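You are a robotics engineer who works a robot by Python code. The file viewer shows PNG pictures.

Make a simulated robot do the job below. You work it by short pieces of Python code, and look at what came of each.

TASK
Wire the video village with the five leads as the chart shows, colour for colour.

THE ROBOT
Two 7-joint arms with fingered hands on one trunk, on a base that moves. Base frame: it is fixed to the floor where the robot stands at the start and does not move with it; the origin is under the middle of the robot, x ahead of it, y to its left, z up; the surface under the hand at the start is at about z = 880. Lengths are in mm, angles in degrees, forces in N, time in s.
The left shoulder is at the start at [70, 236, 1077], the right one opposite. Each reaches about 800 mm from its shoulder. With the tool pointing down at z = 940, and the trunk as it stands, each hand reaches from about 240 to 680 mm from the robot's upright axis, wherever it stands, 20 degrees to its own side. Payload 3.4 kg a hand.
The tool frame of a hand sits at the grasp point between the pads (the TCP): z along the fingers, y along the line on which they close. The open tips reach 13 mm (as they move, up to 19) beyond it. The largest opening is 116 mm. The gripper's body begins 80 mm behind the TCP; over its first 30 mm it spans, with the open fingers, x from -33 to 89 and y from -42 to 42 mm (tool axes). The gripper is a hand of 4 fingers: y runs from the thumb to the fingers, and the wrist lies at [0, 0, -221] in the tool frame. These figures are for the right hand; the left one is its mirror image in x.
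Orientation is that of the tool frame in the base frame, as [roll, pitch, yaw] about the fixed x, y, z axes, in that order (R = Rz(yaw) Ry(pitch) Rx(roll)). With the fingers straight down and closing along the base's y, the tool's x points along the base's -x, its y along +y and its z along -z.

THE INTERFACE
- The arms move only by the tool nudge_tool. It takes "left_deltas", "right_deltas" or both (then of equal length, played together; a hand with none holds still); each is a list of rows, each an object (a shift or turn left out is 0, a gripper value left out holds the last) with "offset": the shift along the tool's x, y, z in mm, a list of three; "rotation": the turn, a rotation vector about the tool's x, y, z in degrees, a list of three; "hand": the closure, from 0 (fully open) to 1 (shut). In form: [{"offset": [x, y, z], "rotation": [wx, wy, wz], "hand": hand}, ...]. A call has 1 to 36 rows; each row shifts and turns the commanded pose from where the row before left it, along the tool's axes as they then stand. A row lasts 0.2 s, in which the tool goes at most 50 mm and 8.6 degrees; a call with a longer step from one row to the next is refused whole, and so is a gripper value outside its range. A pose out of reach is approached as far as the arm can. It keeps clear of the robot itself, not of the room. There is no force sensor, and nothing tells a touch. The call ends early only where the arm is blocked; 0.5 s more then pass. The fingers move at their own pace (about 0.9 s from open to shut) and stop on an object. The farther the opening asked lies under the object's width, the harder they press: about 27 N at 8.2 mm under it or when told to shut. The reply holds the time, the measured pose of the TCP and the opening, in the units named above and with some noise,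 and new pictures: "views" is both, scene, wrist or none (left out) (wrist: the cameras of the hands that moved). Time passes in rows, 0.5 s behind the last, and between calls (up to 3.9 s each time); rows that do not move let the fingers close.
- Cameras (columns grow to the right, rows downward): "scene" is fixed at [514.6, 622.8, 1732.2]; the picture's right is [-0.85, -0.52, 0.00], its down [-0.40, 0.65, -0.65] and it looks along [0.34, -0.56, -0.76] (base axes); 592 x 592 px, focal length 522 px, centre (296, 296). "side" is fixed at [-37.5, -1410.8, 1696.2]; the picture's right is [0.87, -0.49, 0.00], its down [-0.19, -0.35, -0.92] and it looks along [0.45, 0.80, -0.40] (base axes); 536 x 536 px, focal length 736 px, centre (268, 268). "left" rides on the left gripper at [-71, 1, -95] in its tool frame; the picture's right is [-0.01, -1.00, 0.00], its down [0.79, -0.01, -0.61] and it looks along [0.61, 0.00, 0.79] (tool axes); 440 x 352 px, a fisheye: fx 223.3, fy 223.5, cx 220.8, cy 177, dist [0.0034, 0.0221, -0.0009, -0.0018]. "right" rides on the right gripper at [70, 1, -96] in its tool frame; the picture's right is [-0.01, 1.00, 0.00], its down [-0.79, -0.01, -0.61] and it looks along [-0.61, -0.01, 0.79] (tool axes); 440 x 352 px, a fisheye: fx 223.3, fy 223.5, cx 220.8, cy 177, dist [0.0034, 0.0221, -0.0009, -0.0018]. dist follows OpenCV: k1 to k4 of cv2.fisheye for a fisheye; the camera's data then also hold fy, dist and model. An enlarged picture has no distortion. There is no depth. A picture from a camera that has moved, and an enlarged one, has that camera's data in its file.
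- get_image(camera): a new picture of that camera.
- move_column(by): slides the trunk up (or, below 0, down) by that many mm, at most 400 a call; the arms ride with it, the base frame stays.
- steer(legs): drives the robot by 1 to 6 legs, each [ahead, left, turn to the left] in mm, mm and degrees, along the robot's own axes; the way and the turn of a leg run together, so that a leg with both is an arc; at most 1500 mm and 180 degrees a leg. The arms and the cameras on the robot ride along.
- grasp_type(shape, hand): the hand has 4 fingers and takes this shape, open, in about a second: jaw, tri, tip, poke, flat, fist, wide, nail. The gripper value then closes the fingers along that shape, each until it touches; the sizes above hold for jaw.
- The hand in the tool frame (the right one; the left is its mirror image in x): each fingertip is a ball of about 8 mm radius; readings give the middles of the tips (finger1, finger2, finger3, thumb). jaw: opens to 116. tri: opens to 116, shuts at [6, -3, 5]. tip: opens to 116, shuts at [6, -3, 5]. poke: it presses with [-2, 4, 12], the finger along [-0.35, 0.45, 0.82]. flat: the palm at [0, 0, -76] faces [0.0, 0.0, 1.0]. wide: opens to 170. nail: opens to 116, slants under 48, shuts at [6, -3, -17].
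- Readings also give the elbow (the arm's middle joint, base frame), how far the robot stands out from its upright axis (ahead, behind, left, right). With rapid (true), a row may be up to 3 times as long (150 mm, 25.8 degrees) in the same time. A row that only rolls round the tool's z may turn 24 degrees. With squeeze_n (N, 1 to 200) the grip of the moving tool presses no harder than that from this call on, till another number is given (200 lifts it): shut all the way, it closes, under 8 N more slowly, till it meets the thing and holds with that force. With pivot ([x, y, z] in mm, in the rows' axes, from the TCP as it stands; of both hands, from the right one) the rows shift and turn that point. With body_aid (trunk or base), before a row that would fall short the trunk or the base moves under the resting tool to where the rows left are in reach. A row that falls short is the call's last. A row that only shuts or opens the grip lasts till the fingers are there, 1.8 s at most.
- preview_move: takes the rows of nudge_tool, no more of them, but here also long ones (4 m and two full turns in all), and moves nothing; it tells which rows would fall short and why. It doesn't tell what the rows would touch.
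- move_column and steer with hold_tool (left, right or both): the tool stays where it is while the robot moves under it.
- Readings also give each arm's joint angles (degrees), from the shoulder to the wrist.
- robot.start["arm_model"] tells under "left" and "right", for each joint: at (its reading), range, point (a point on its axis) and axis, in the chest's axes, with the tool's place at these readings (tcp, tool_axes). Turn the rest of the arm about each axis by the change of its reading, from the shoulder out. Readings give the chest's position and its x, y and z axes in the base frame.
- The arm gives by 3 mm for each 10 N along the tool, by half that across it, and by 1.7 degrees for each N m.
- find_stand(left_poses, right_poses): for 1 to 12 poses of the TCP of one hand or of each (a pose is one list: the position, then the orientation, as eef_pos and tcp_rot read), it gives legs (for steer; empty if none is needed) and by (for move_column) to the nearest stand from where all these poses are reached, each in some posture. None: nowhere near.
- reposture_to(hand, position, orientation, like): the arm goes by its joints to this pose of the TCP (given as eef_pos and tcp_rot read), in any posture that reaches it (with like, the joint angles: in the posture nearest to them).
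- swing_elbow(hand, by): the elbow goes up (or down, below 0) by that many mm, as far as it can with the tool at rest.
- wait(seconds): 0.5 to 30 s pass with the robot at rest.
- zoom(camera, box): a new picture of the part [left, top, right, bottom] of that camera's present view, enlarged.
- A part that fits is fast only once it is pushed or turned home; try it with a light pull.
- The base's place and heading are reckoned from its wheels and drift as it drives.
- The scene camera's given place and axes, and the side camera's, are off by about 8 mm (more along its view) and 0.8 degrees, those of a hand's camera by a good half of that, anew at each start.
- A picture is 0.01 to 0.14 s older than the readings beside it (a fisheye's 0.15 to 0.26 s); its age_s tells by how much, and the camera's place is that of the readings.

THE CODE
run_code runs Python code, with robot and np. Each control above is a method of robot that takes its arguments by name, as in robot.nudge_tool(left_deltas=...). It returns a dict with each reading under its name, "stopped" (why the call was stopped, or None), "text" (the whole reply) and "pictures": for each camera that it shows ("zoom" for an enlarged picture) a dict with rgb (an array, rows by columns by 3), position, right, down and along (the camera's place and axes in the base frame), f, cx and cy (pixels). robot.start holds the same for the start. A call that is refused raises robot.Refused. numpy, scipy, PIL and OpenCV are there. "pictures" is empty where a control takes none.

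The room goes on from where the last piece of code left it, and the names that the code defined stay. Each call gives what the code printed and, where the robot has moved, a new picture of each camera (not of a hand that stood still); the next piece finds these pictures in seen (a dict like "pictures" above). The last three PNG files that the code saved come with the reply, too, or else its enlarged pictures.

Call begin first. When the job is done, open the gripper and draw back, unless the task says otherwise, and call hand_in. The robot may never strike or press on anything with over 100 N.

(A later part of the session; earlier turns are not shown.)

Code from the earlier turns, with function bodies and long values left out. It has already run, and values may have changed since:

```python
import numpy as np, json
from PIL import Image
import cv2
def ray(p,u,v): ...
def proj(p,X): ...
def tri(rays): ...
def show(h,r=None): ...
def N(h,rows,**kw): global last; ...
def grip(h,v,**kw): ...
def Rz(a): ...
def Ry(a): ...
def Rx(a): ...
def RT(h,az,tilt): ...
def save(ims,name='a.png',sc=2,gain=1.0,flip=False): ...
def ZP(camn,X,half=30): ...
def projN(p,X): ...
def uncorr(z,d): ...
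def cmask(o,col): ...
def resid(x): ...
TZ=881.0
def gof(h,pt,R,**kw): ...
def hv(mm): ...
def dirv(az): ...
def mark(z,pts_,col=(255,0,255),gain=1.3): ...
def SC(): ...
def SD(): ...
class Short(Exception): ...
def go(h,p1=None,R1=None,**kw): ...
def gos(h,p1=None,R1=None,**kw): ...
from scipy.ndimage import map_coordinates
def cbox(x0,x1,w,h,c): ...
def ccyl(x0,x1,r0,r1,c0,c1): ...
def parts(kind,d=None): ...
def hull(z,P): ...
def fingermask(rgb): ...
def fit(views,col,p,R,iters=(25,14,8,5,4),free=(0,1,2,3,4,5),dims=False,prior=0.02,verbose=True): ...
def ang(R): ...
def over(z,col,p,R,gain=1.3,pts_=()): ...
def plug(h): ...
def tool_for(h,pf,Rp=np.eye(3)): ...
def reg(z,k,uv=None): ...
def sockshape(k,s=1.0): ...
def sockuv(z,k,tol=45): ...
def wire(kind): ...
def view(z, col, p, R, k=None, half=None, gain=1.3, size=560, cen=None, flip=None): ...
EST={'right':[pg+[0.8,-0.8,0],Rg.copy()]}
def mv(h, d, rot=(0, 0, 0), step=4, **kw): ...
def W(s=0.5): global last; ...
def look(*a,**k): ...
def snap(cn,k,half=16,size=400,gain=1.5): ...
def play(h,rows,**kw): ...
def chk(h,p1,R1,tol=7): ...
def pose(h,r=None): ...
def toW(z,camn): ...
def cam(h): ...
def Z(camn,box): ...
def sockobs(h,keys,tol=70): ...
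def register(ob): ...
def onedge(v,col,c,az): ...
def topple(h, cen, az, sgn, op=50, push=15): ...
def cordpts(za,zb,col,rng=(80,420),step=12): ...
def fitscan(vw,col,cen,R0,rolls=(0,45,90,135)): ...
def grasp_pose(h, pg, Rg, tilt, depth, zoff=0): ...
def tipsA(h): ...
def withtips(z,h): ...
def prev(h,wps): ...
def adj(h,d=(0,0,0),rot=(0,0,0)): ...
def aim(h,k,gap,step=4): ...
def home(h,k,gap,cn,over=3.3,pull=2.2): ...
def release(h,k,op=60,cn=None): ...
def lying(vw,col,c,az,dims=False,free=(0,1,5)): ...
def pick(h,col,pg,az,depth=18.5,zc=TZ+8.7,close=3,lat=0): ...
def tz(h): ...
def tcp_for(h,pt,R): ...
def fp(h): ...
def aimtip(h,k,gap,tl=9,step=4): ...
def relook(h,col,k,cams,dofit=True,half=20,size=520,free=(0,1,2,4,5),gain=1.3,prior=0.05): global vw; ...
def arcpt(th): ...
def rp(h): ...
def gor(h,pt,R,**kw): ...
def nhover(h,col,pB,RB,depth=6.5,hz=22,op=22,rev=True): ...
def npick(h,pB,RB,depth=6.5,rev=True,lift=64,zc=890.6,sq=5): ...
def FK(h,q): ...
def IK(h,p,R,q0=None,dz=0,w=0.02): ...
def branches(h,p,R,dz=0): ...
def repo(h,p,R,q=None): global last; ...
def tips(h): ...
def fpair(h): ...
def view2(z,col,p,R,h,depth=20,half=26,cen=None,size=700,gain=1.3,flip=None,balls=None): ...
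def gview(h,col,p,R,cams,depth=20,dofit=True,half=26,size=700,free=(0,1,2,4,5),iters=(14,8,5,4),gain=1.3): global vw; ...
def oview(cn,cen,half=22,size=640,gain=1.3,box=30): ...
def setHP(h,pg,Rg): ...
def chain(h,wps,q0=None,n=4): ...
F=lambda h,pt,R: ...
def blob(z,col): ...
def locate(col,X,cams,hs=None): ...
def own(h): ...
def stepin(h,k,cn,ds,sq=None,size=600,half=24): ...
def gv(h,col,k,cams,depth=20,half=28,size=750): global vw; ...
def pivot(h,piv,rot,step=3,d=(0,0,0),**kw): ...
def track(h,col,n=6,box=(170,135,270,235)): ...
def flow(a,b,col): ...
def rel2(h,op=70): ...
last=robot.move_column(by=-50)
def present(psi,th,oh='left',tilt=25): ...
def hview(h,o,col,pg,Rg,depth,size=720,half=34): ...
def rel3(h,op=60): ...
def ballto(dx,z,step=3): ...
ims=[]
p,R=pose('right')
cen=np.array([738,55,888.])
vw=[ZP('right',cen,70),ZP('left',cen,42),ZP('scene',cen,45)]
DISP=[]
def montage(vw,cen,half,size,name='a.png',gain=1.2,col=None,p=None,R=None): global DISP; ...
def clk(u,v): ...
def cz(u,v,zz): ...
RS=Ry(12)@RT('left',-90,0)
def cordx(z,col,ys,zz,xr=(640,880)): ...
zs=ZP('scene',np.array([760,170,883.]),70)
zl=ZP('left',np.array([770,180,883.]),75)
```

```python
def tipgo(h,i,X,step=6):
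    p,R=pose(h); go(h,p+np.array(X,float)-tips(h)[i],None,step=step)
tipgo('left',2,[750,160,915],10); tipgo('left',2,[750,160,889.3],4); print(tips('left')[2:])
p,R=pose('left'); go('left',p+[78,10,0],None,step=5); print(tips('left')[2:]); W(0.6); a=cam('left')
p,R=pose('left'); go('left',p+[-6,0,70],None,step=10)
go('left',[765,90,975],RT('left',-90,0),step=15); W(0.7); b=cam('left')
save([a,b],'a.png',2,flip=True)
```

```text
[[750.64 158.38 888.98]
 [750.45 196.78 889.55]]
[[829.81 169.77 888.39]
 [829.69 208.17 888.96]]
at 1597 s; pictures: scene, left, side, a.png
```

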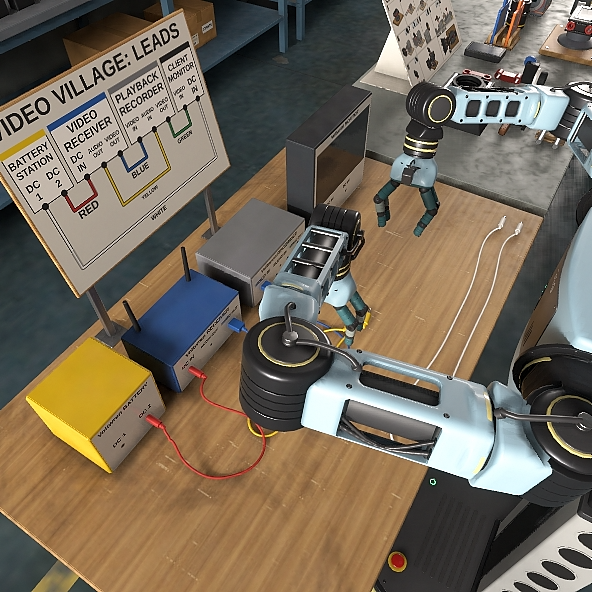

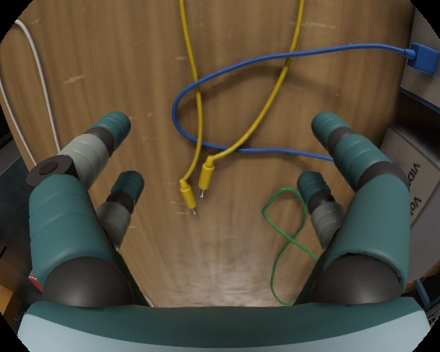

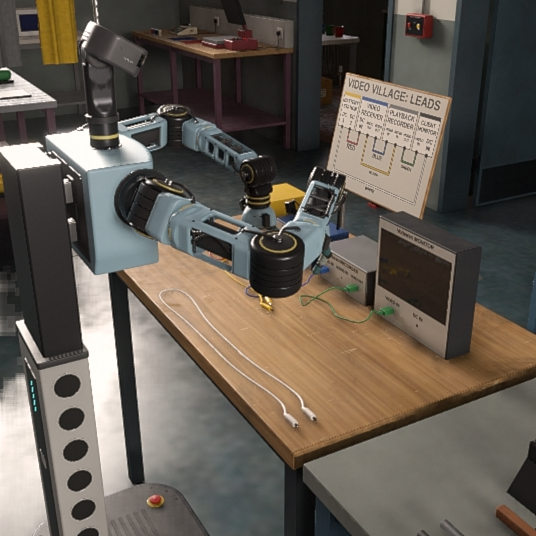

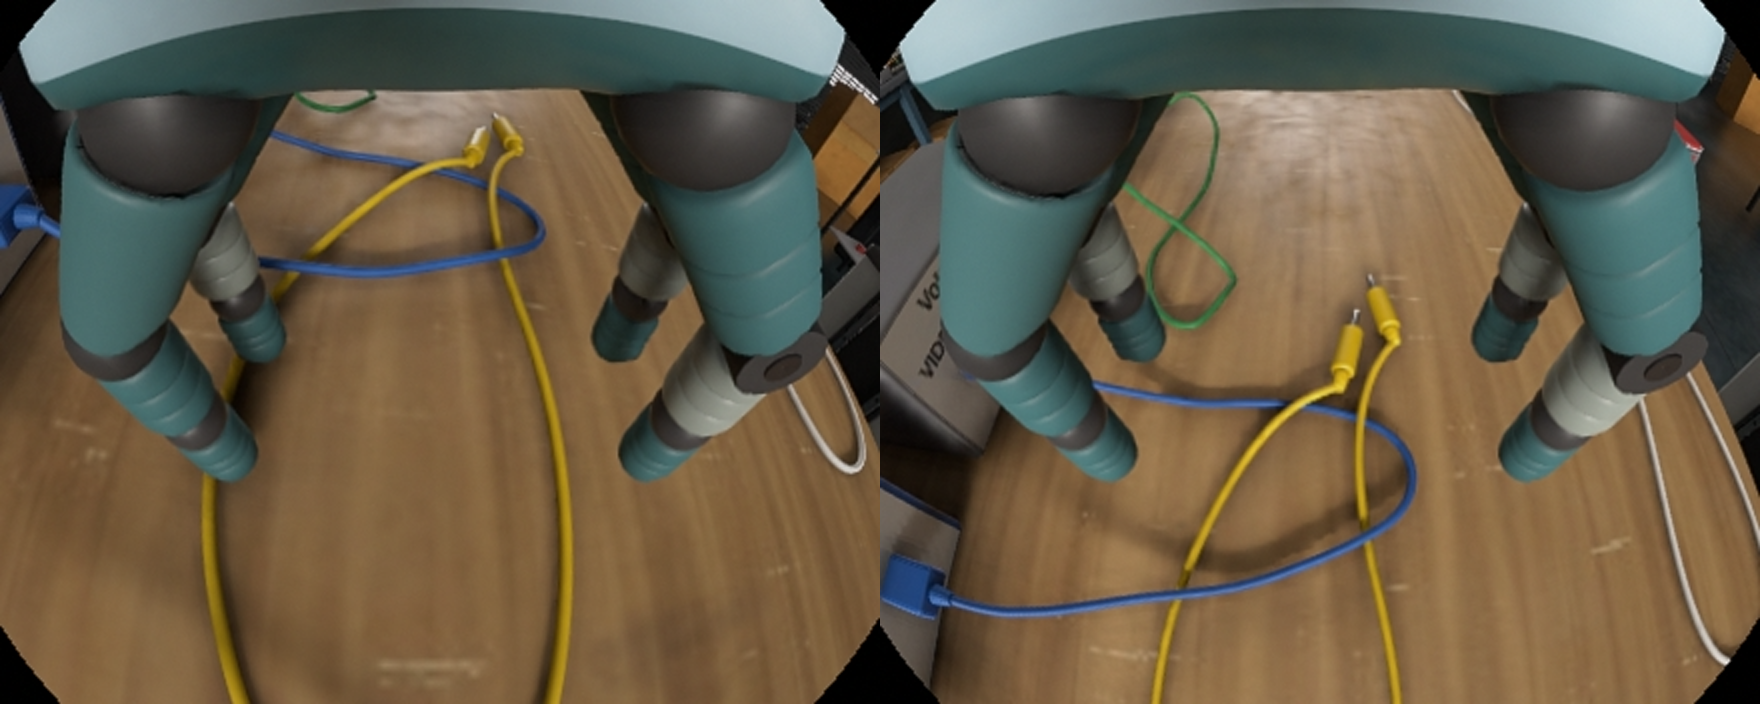

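```python
import inspect
show('left');show('right')
z1=ZP('scene',np.array([740,60,885.]),130)
Image.fromarray(z1['rgb']).resize((1000,1000),Image.BICUBIC).save('s.png')
c=cam('left'); save([c],'l.png',2.2)
c=cam('right'); save([c],'r.png',2.2)
```

```text
left [763.9, 92.5, 975.5] [-179.9, 0.1, -90.5] op 91.0 J [96.0, 22.0, -103.9, 100.5, -86.8, 77.6, 76.7] elb [666.3, 377.1, 1262.6] stop None
right [736.3, -148.0, 1038.4] [-179.5, -20.3, 99.3] op 53.8 J [63.5, 69.4, -59.0, 118.6, 101.0, -87.3, 38.2] elb [519.8, -421.3, 1199.2] stop None
at 1597 s; pictures: s.png, l.png, r.png
```

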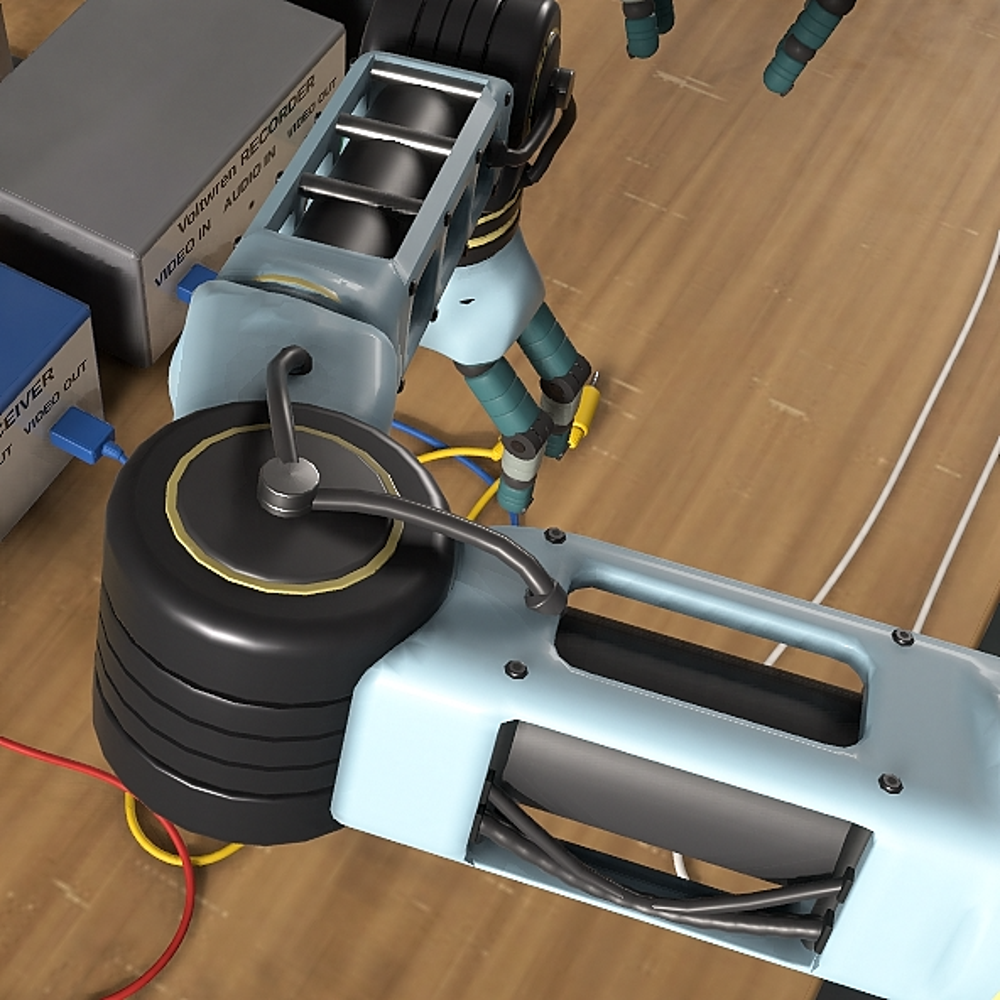

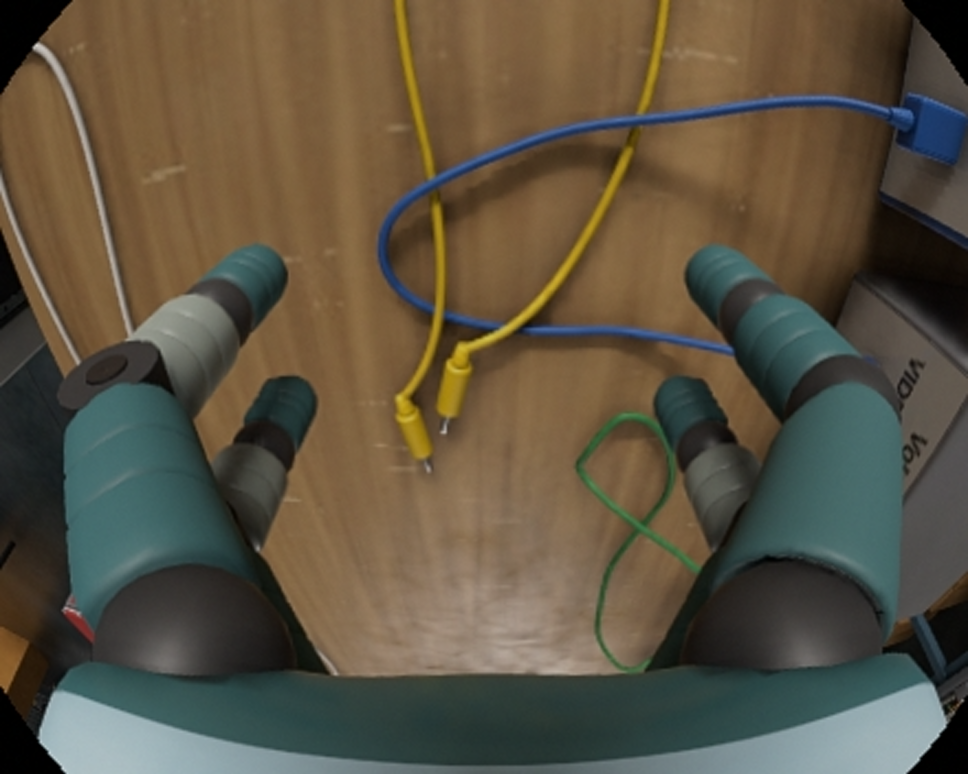

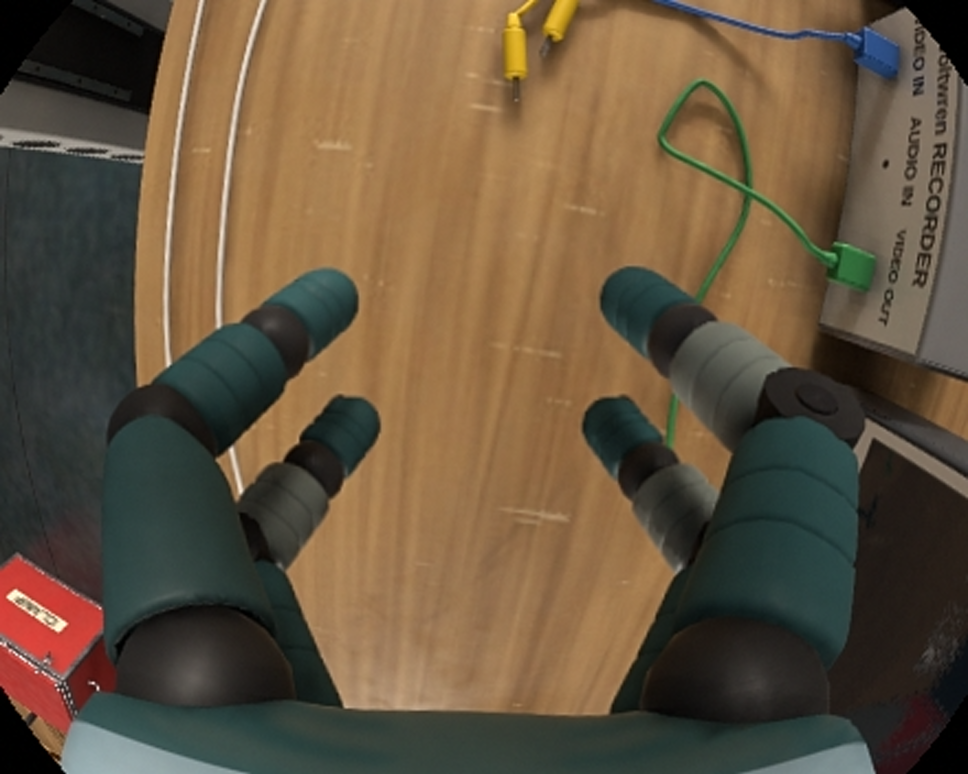

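```python
cen=np.array([752,35,888.])
gof('left',[720,60,965],RT('left',-90,0)); W(0.7); zA=ZP('left',cen,75)
gof('left',[800,60,965],RT('left',-90,0)); W(0.7); zB=ZP('left',cen,75)
zR=ZP('right',cen,60)
save([zA,zB,zR],'a.png',1.4)
print(zA['rgb'].shape,zA['position'],zB['position'])
```

```text
(440, 440, 3) [ 718.93  137.7  1063.76] [ 795.31  138.89 1062.8 ]
at 1601 s; pictures: scene, left, side, a.png
```

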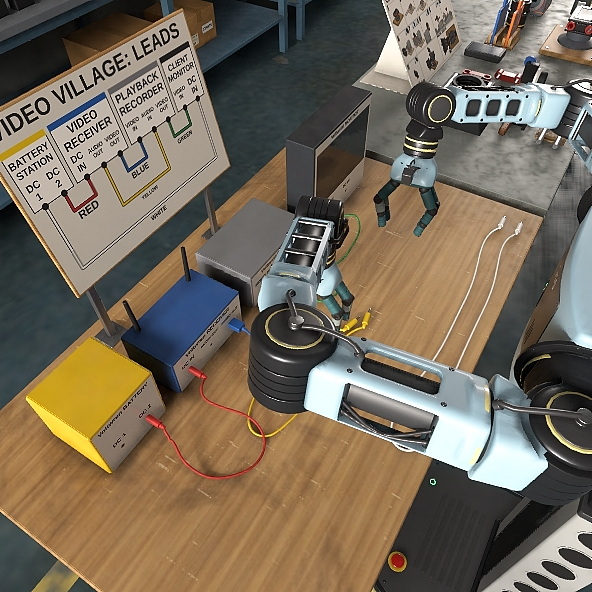

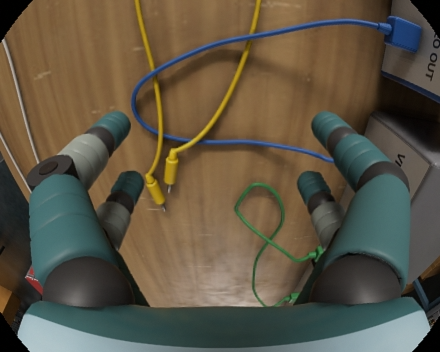

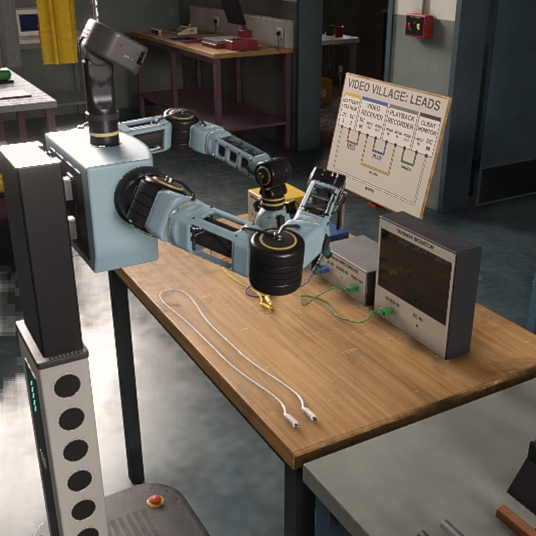

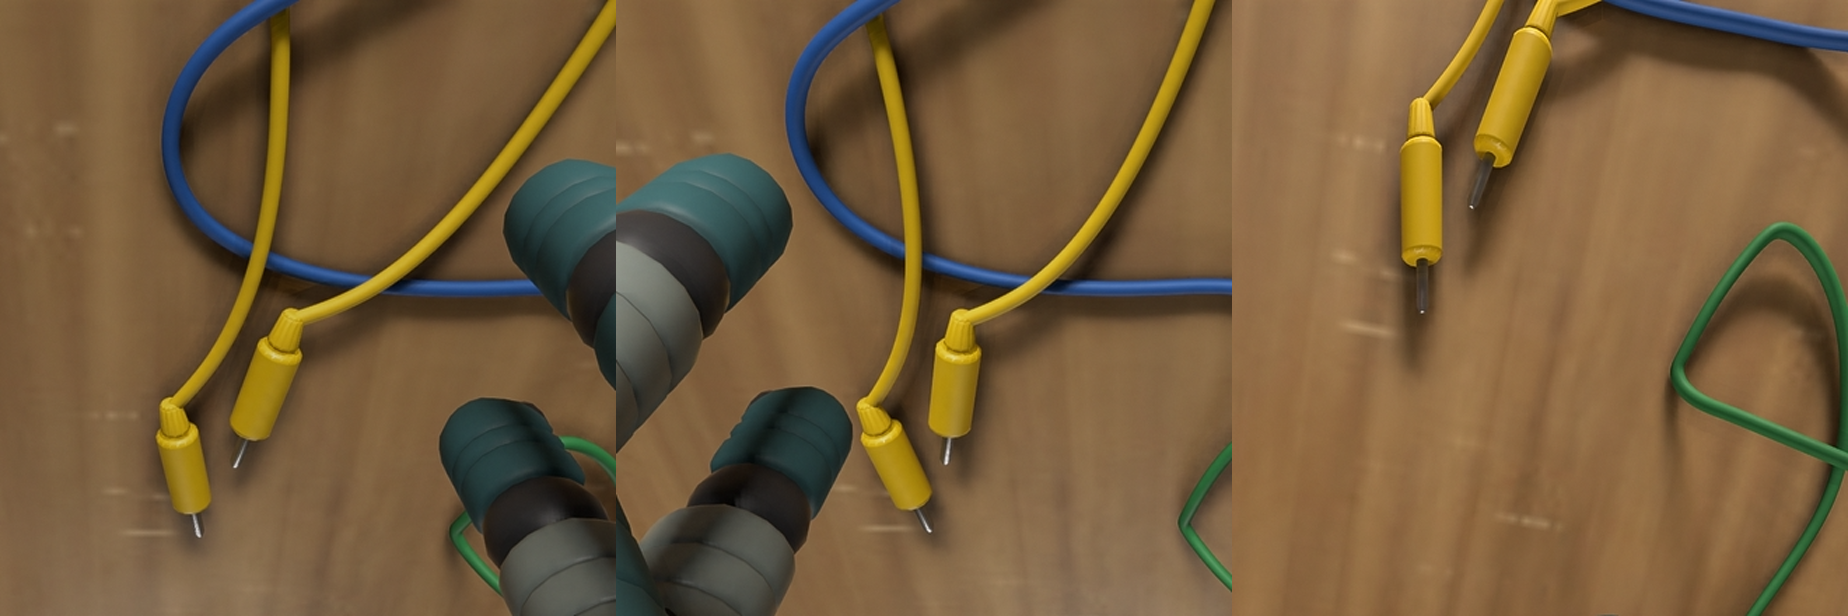

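```python
def T2(a,b,r=None):
    rs=[ray(zA,a[0]/1.4,a[1]/1.4),ray(zB,(b[0]-616)/1.4,b[1]/1.4)]
    return tri(rs)
print('Y2 tip',T2((199,537),(930,531)),'tail',T2((171,404),(866,404)))
print('Y1 tip',T2((235,467),(946,462)),'tail',T2((292,314),(961,315)))
def cordpts2(za,zb,col,zr=(875,915),step=14):
    ma=cmask(za['rgb'],col).astype(np.uint8); mb=cmask(zb['rgb'],col).astype(np.uint8)
    db=cv2.distanceTransform(mb,cv2.DIST_L2,3); out=[]
    for v in range(4,ma.shape[0]-4,step):
        xs=np.nonzero(ma[v])[0]
        if len(xs)<3: continue
        for r in np.split(xs,np.nonzero(np.diff(xs)>2)[0]+1):
            if len(r)<4 or len(r)>45: continue
            o,d=ray(za,r.mean()+.5,v+.5); zz=np.arange(*zr,0.1); X=o+((zz-o[2])/d[2])[:,None]*d; u,w=projN(zb,X)
            val=map_coordinates(db,[w-.5,u-.5],order=1)
            if val.max()>1.5:
                i=np.argmax(val); lo=i;hi=i
                while lo>0 and val[lo-1]>0.4: lo-=1
                while hi<len(val)-1 and val[hi+1]>0.4: hi+=1
                out.append(np.r_[X[(lo+hi)//2],len(r)])
    return np.array(out)
P=cordpts2(zA,zB,'yellow'); print(np.round(P[np.argsort(P[:,1])],1))
```

```text
Y2 tip (array([734.11, -36.89, 890.4 ]), [0.24, 0.24]) tail (array([724.42,  12.99, 890.98]), [0.11, 0.11])
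Y1 tip (array([743.07,  -8.63, 890.59]), [0.27, 0.27]) tail (array([753.67,  40.36, 890.49]), [0.11, 0.11])
[[731.1 -21.2 889.7  29. ]
 [729.6 -13.4 889.9  31. ]
 [728.2  -6.3 889.7  31. ]
 [726.3   5.3 895.4  32. ]
 [725.3   7.1 889.1  20. ]
 [747.    7.8 889.7  34. ]
 [746.9   9.  899.9  14. ]
 [726.4  13.9 889.4  21. ]
 [748.5  14.4 889.7  35. ]
 [750.4  20.1 879.3  20. ]
 [731.4  20.3 889.4  15. ]
 [749.9  20.6 889.6  36. ]
 [735.1  26.8 890.   15. ]
 [754.9  28.6 892.4  14. ]
 [751.8  32.2 888.9  30. ]
 [737.9  32.7 890.   13. ]
 [740.1  38.7 890.5  14. ]
 [755.3  39.2 891.1  32. ]
 [766.7  44.1 889.9  31. ]
 [741.8  44.2 890.5  14. ]
 [742.9  49.2 889.9  13. ]
 [774.9  49.7 890.2  19. ]
 [780.   54.3 889.   21. ]
 [743.9  54.5 890.4  12. ]
 [784.5  59.1 888.5  20. ]
 [744.9  59.2 889.7  14. ]
 [788.2  64.  888.5  19. ]
 [745.3  64.2 890.2  14. ]
 [791.5  68.6 888.2  18. ]
 [745.6  68.7 889.6  14. ]
 [794.4  73.  887.7  18. ]
 [745.8  73.1 889.4  14. ]
 [796.9  77.4 887.4  19. ]
 [746.   77.6 889.5  14. ]
 [745.9  81.6 888.9  14. ]
 [799.2  81.8 887.6  18. ]
 [745.8  85.8 888.7  14. ]
 [801.2  86.  887.4  19. ]
 [745.7  89.9 888.9  14. ]
 [803.1  90.1 887.4  18. ]
 [745.4  93.6 888.1  14. ]
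 [805.   94.  887.2  18. ]
 [745.   97.4 887.9  14. ]
 [806.6  97.9 887.3  18. ]
 [744.7 101.1 887.7  14. ]
 [807.9 101.7 887.3  18. ]
 [744.3 104.7 887.6  14. ]
 [809.5 105.3 887.   19. ]
 [811.  108.5 884.5   9. ]]
at 1601 s; pictures: none, as the robot has not moved
```

```python
gof('left',[790,170,1010],RT('left',-100,20))
grip('right',hv(14),squeeze_n=200)
tipY2=np.array([734.1,-36.9,887]); a2=dirv(-79)
R=RT('right',-79,-20)
chain('right',[F('right',tipY2-5*a2+[0,0,25],R)])
gof('right',tipY2-5*a2+[0,0,70],R); gof('right',tipY2-5*a2+[0,0,22],R,step=12); W(0.7)
z=ZP('right',tipY2-20*a2,60)
p2,R2=fit([z],'yellow',tipY2-13*a2,Rz(-79),iters=(25,14,8,5,4),free=(0,1,5))
print(fp('right'),last['right_fingertips'])
Image.fromarray(view2(z,'yellow',p2,R2,'right',depth=-8,half=45,size=800)).save('a.png')
```

```text
[730. -16. 923.] [ 57.  46. -74. 113.  78. -75.  52.] err 0.0 margin 25 elb [ 591. -354. 1139.]
yellow front [735.45 -27.11 887.  ] az -78.5 pitch(up) 0.0 roll 0.0 n [116] rms 0.09 
[733.14 -32.7  908.17] [[18.9, 15.1, 4.8], [-19.5, 15.2, 4.7], [-19.0, -14.4, 5.2], [18.9, -15.4, 4.9]]
at 1608 s; pictures: scene, right, left, side, a.png
```

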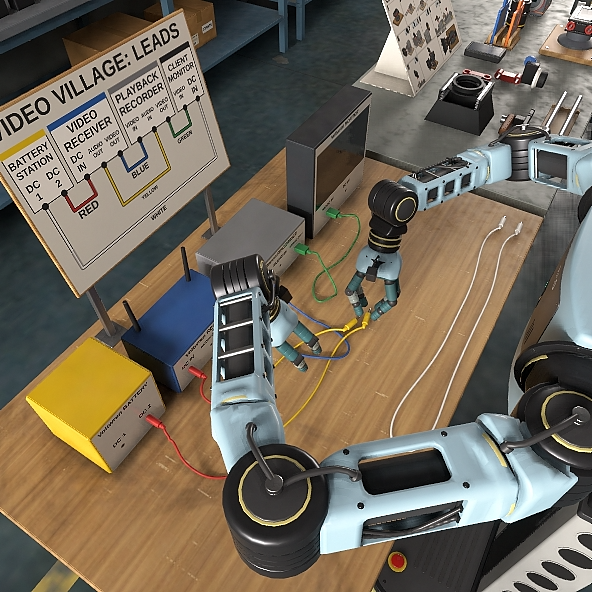

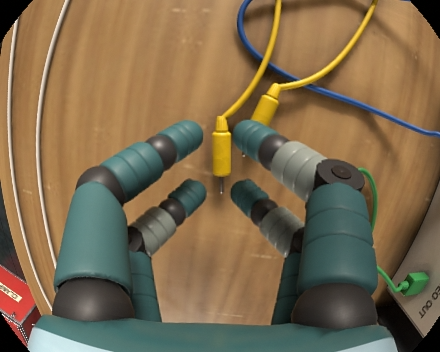

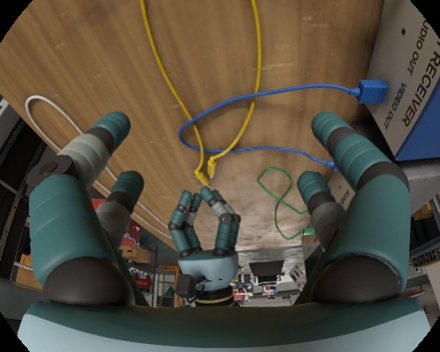

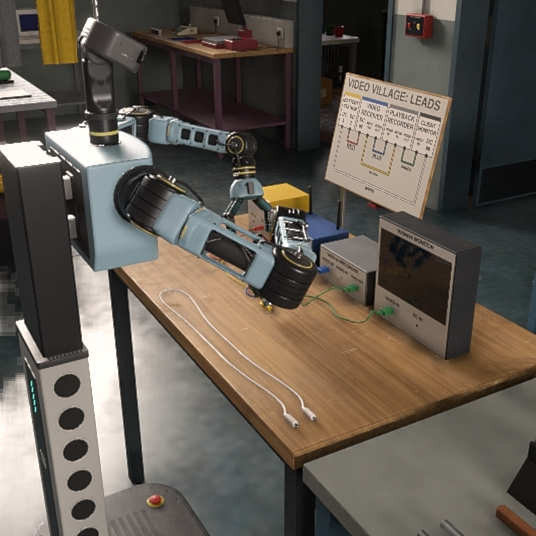

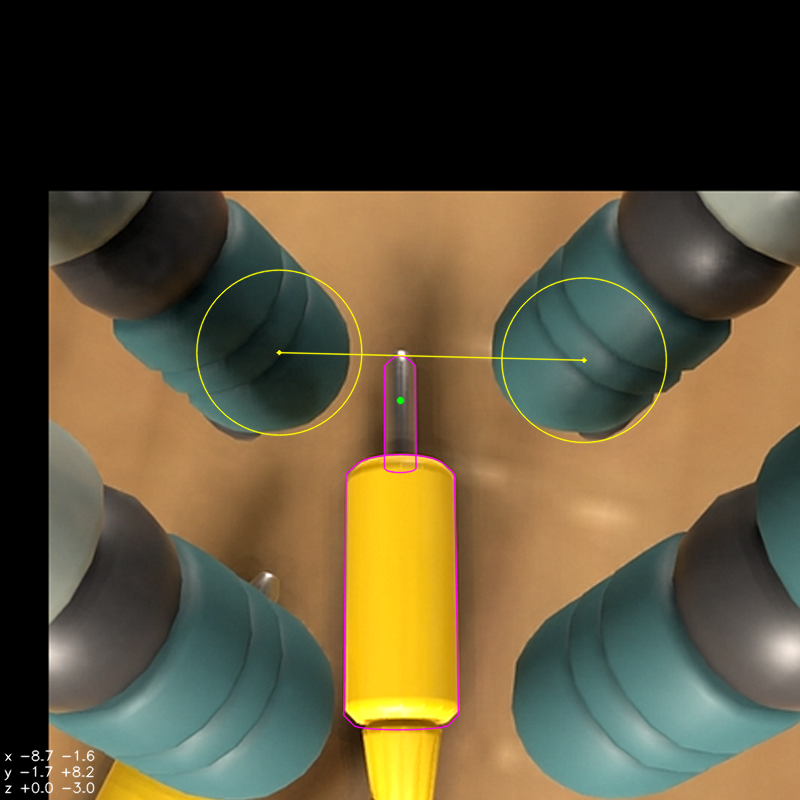

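```python
R=RT('right',-78.5,-20)
tg=np.array([736.3,-35.6,890.6])
gof('right',tg+[0,0,9],R,step=6); e=tg+[0,0,9]-fp('right'); print(e)
p,_=pose('right'); go('right',p+[e[0],e[1],tg[2]-fp('right')[2]],None,step=3); W(0.5); print(fp('right'),last['right_fingertips'])
a=ZP('right',tg,45)
grip('right',1,squeeze_n=4); W(0.5); b=ZP('right',tg,45); print(last['right_opening'],last['right_fingertips'])
EST.pop('right',None)
mv('right',[2,-12,4],step=4); W(0.5); c=ZP('right',fp('right'),45); print(last['right_opening'],last['right_fingertips'])
save([a,b,c],'a.png',1.4,flip=True,gain=1.3)
```

```text
[ 0.34 -0.21 -0.87]
[737.36 -35.58 892.07] [[18.9, 15.1, 4.8], [-19.5, 15.2, 4.7], [-19.0, -14.4, 5.2], [18.9, -15.4, 4.9]]
0.0 [[19.1, 7.2, 3.9], [-19.0, 4.8, 3.7], [-18.8, -3.9, 4.0], [19.9, -5.8, 3.6]]
moved right [  0.47 -11.9    3.4 ] asked [  2. -12.   4.] rot [179.8, -20.0, 101.1] op 0.0
0.0 [[19.1, 7.2, 3.9], [-19.0, 4.8, 3.7], [-18.8, -3.9, 4.0], [19.9, -5.8, 3.6]]
at 1614 s; pictures: scene, right, side, a.png
```

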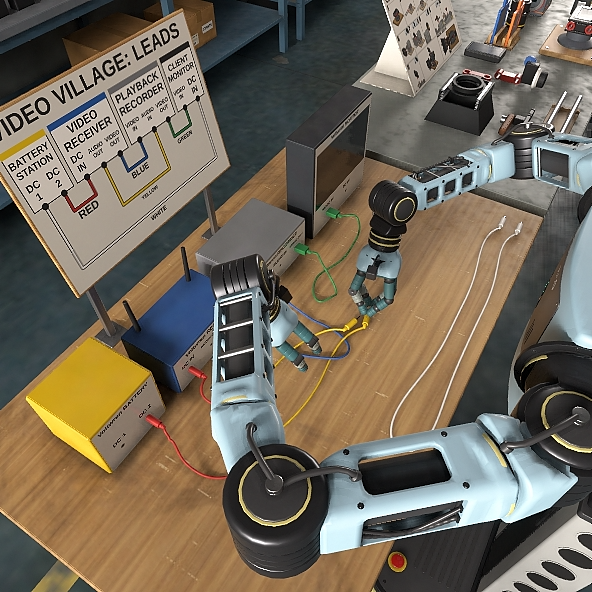

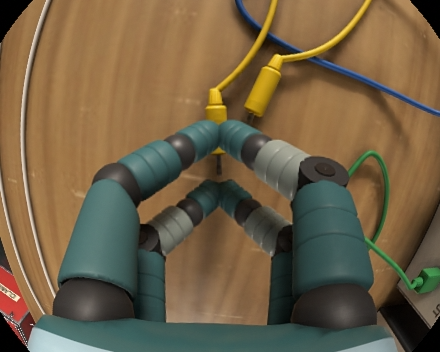

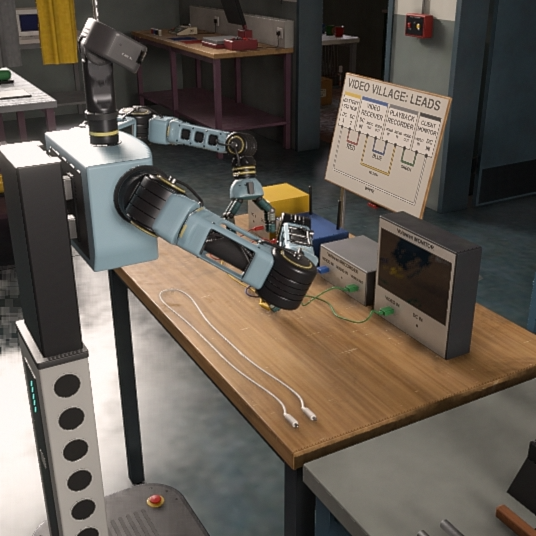

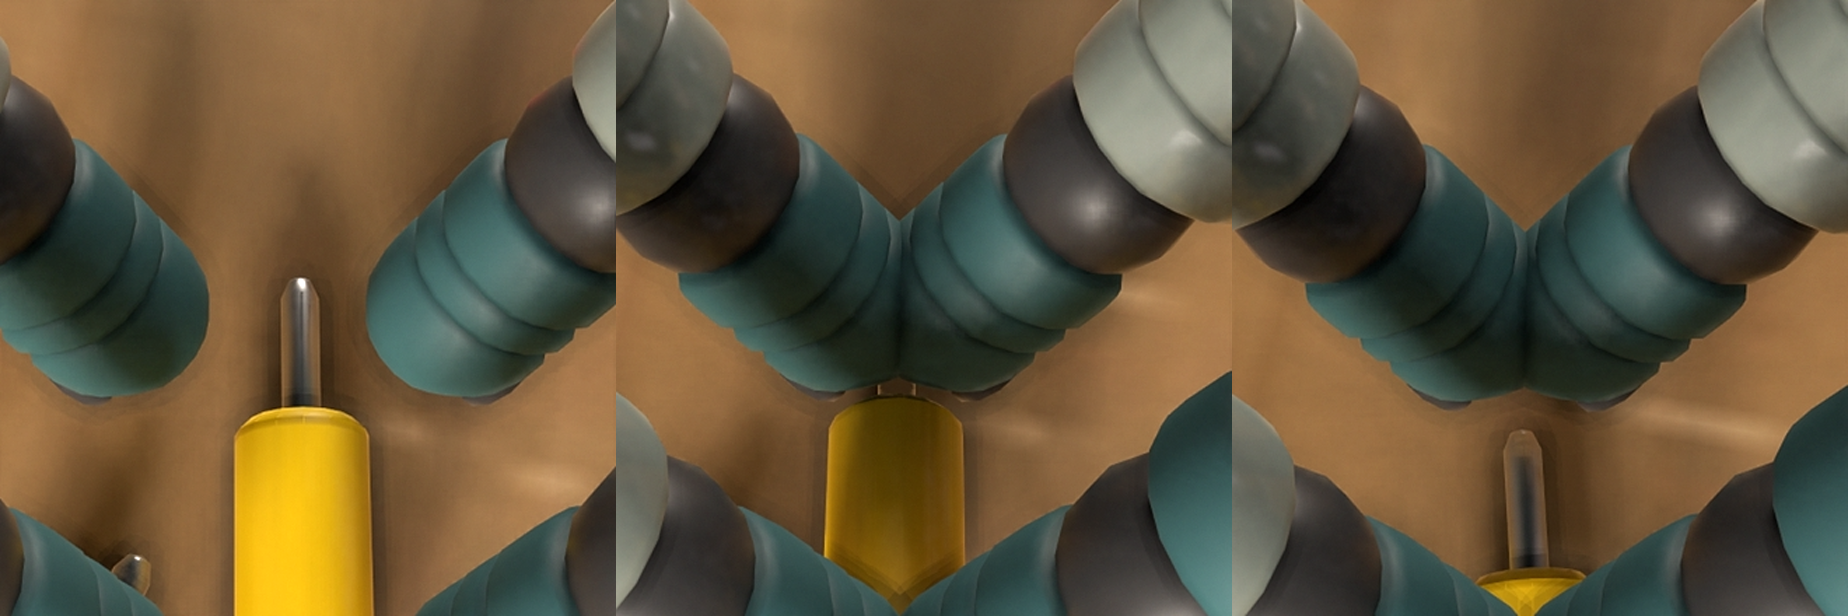

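```python
mv('right',[0,0,12],step=6); grip('right',hv(18),squeeze_n=200); 
R=RT('right',-78.5,-20); gof('right',[734,-20,905],R,step=6); W(0.7)
z=ZP('right',np.array([734,-14,887.]),60)
p2,R2=fit([z],'yellow',p2,R2,iters=(25,14,8,5,4),free=(0,1,5))
print(fp('right'),last['right_fingertips'])
Image.fromarray(view2(z,'yellow',p2,R2,'right',depth=7,half=35,size=700)).save('a.png')
```

```text
moved right [ 1.8   0.71 11.1 ] asked [ 0.  0. 12.] rot [179.9, -20.0, 101.0] op 0.0
yellow front [735.17 -25.99 887.  ] az -75.8 pitch(up) 0.0 roll 0.0 n [117] rms 0.14 
[732.55 -18.41 905.17] [[19.2, 17.3, 3.7], [-18.7, 17.1, 4.0], [-18.4, -17.2, 4.1], [19.7, -17.2, 3.8]]
at 1618 s; pictures: scene, right, side, a.png
```

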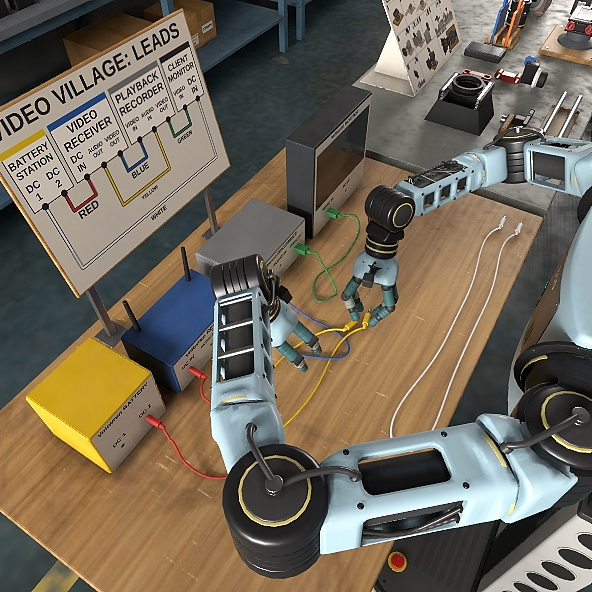

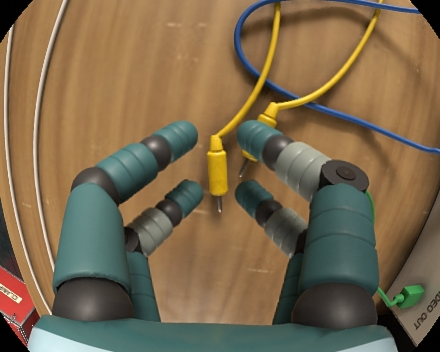

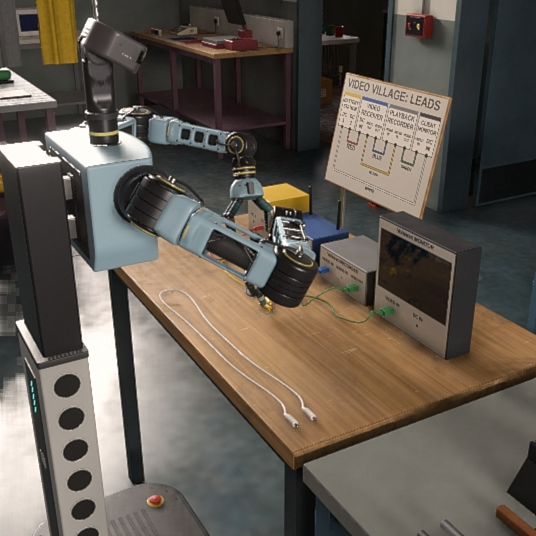

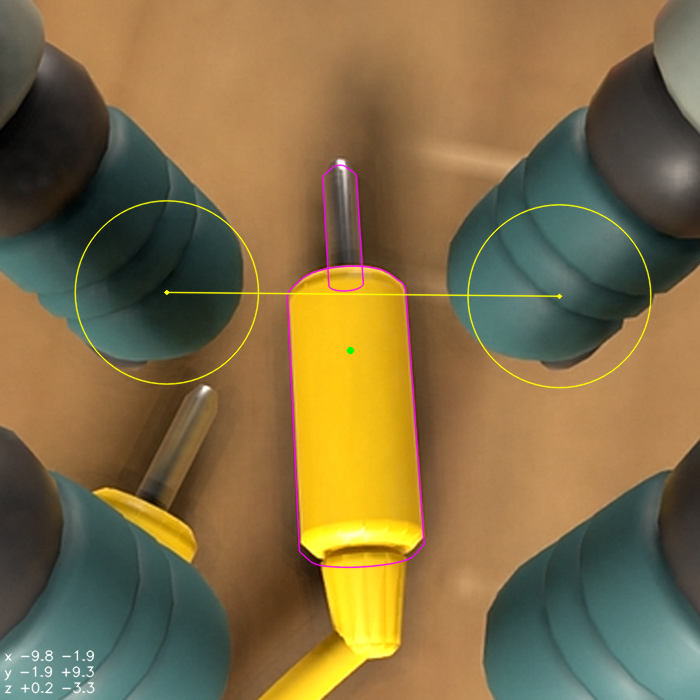

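```python
mv('right',[0,-0.5,-12],step=4); print(fp('right'))
mv('right',[0,0,889.3-fp('right')[2]],step=2); W(0.5); print(fp('right'),last['right_fingertips'])
a=ZP('right',fp('right')+[0,8,-3],50)
grip('right',1,squeeze_n=3); W(0.5); b=ZP('right',fp('right')+[0,8,-3],50); print(last['right_opening'],last['right_fingertips'])
mv('right',[-4,-12,4],step=4); W(0.5); c=ZP('right',fp('right')+[0,8,-3],50); print(last['right_opening'],last['right_fingertips'])
save([a,b,c],'a.png',1.4,flip=True,gain=1.3)
```

```text
moved right [  0.31  -1.4  -12.7 ] asked [  0.   -0.5 -12. ] rot [179.9, -20.0, 101.0] op 19.8
[732.86 -19.81 892.47]
moved right [ 0.41 -0.9  -2.3 ] asked [ 0.    0.   -3.17] rot [179.9, -20.0, 101.1] op 20.1
[733.58 -20.9  890.57] [[19.2, 17.3, 3.7], [-19.5, 16.3, 4.9], [-19.0, -16.7, 5.2], [19.7, -17.2, 3.8]]
2.2 [[18.9, 7.0, 4.3], [-18.8, 11.4, 5.3], [-19.1, -11.7, 5.8], [19.1, -7.1, 4.3]]
moved right [-5.14 -9.73  2.2 ] asked [ -4. -12.   4.] rot [-180.0, -20.1, 101.0] op 1.8
1.8 [[18.9, 7.0, 4.3], [-18.8, 11.4, 5.3], [-19.4, -10.8, 4.4], [19.1, -7.1, 4.3]]
at 1625 s; pictures: scene, right, side, a.png
```

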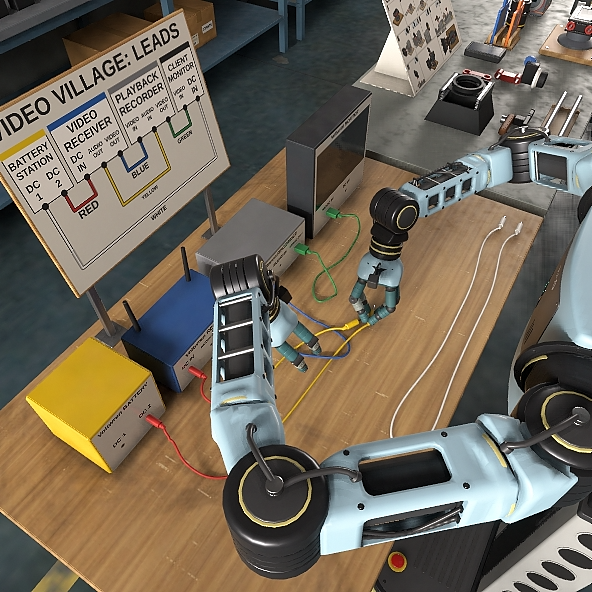

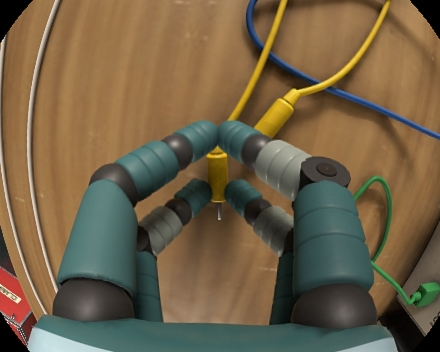

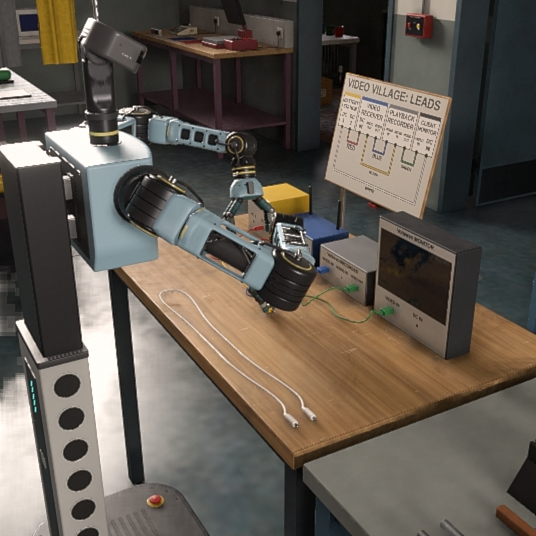

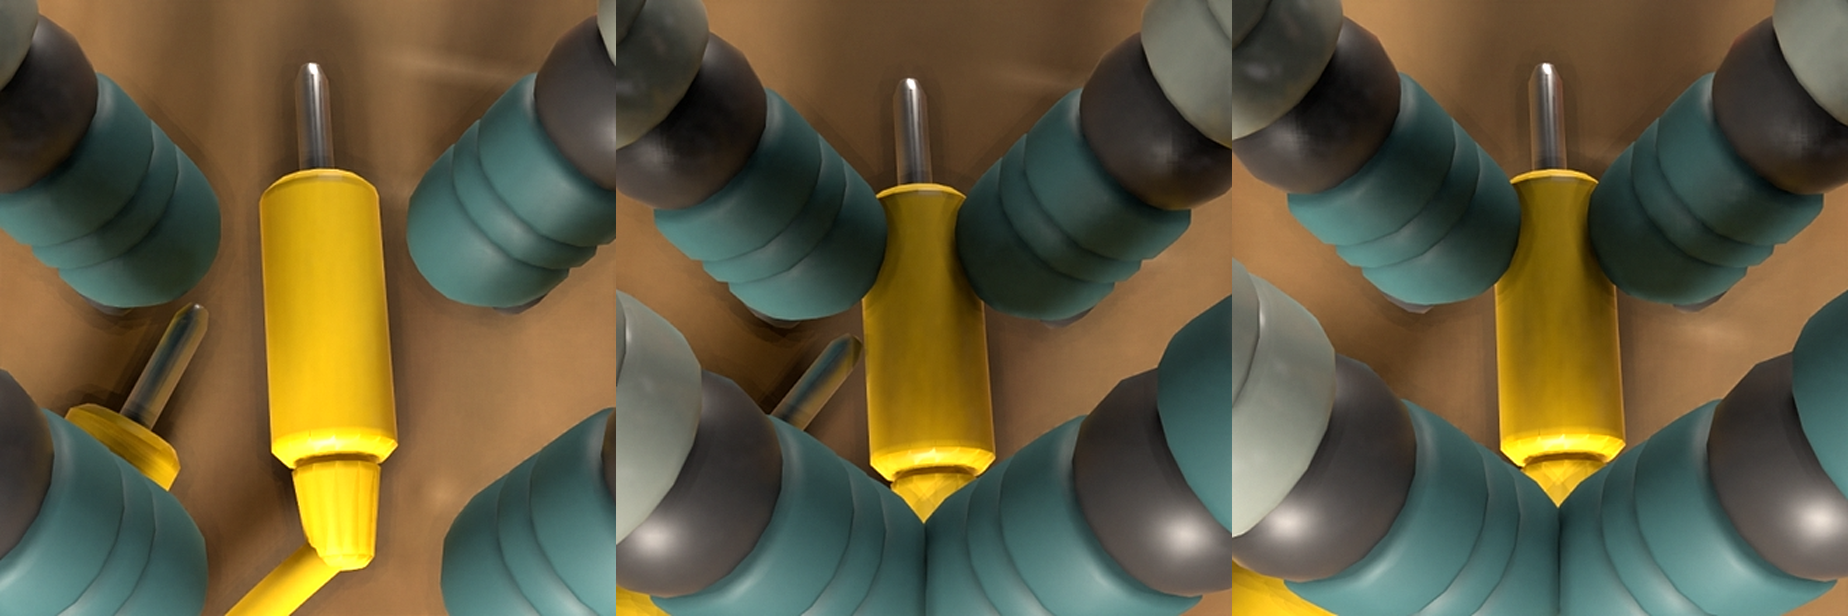

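```python
R=RT('right',-122,-20)
gof('right',[668,-40,893.5],R,step=12,astep=5); print(last['right_fingertips'],fp('right'))
mv('right',[0,0,-2.5],step=2)
N('right',[{'hand':hv(w)} for w in (14,22,26)],squeeze_n=200); W(0.5)
mv('right',[0,0,30],step=10)
gof('right',[735,-10,950],RT('right',-110,-20)); W(0.7)
save([cam('right')],'r.png',2.2)
```

```text
[[18.9, 7.0, 4.3], [-18.8, 11.4, 5.3], [-19.4, -10.8, 4.4], [19.1, -7.1, 4.3]] [671.11 -40.98 893.64]
moved right [ 0.1  0.3 -2. ] asked [ 0.   0.  -2.5] rot [-179.9, -20.1, 57.9] op 1.8
moved right [-1.5  -0.51 30.9 ] asked [ 0.  0. 30.] rot [-179.9, -20.1, 57.9] op 24.2
at 1633 s; pictures: scene, right, side, r.png
```

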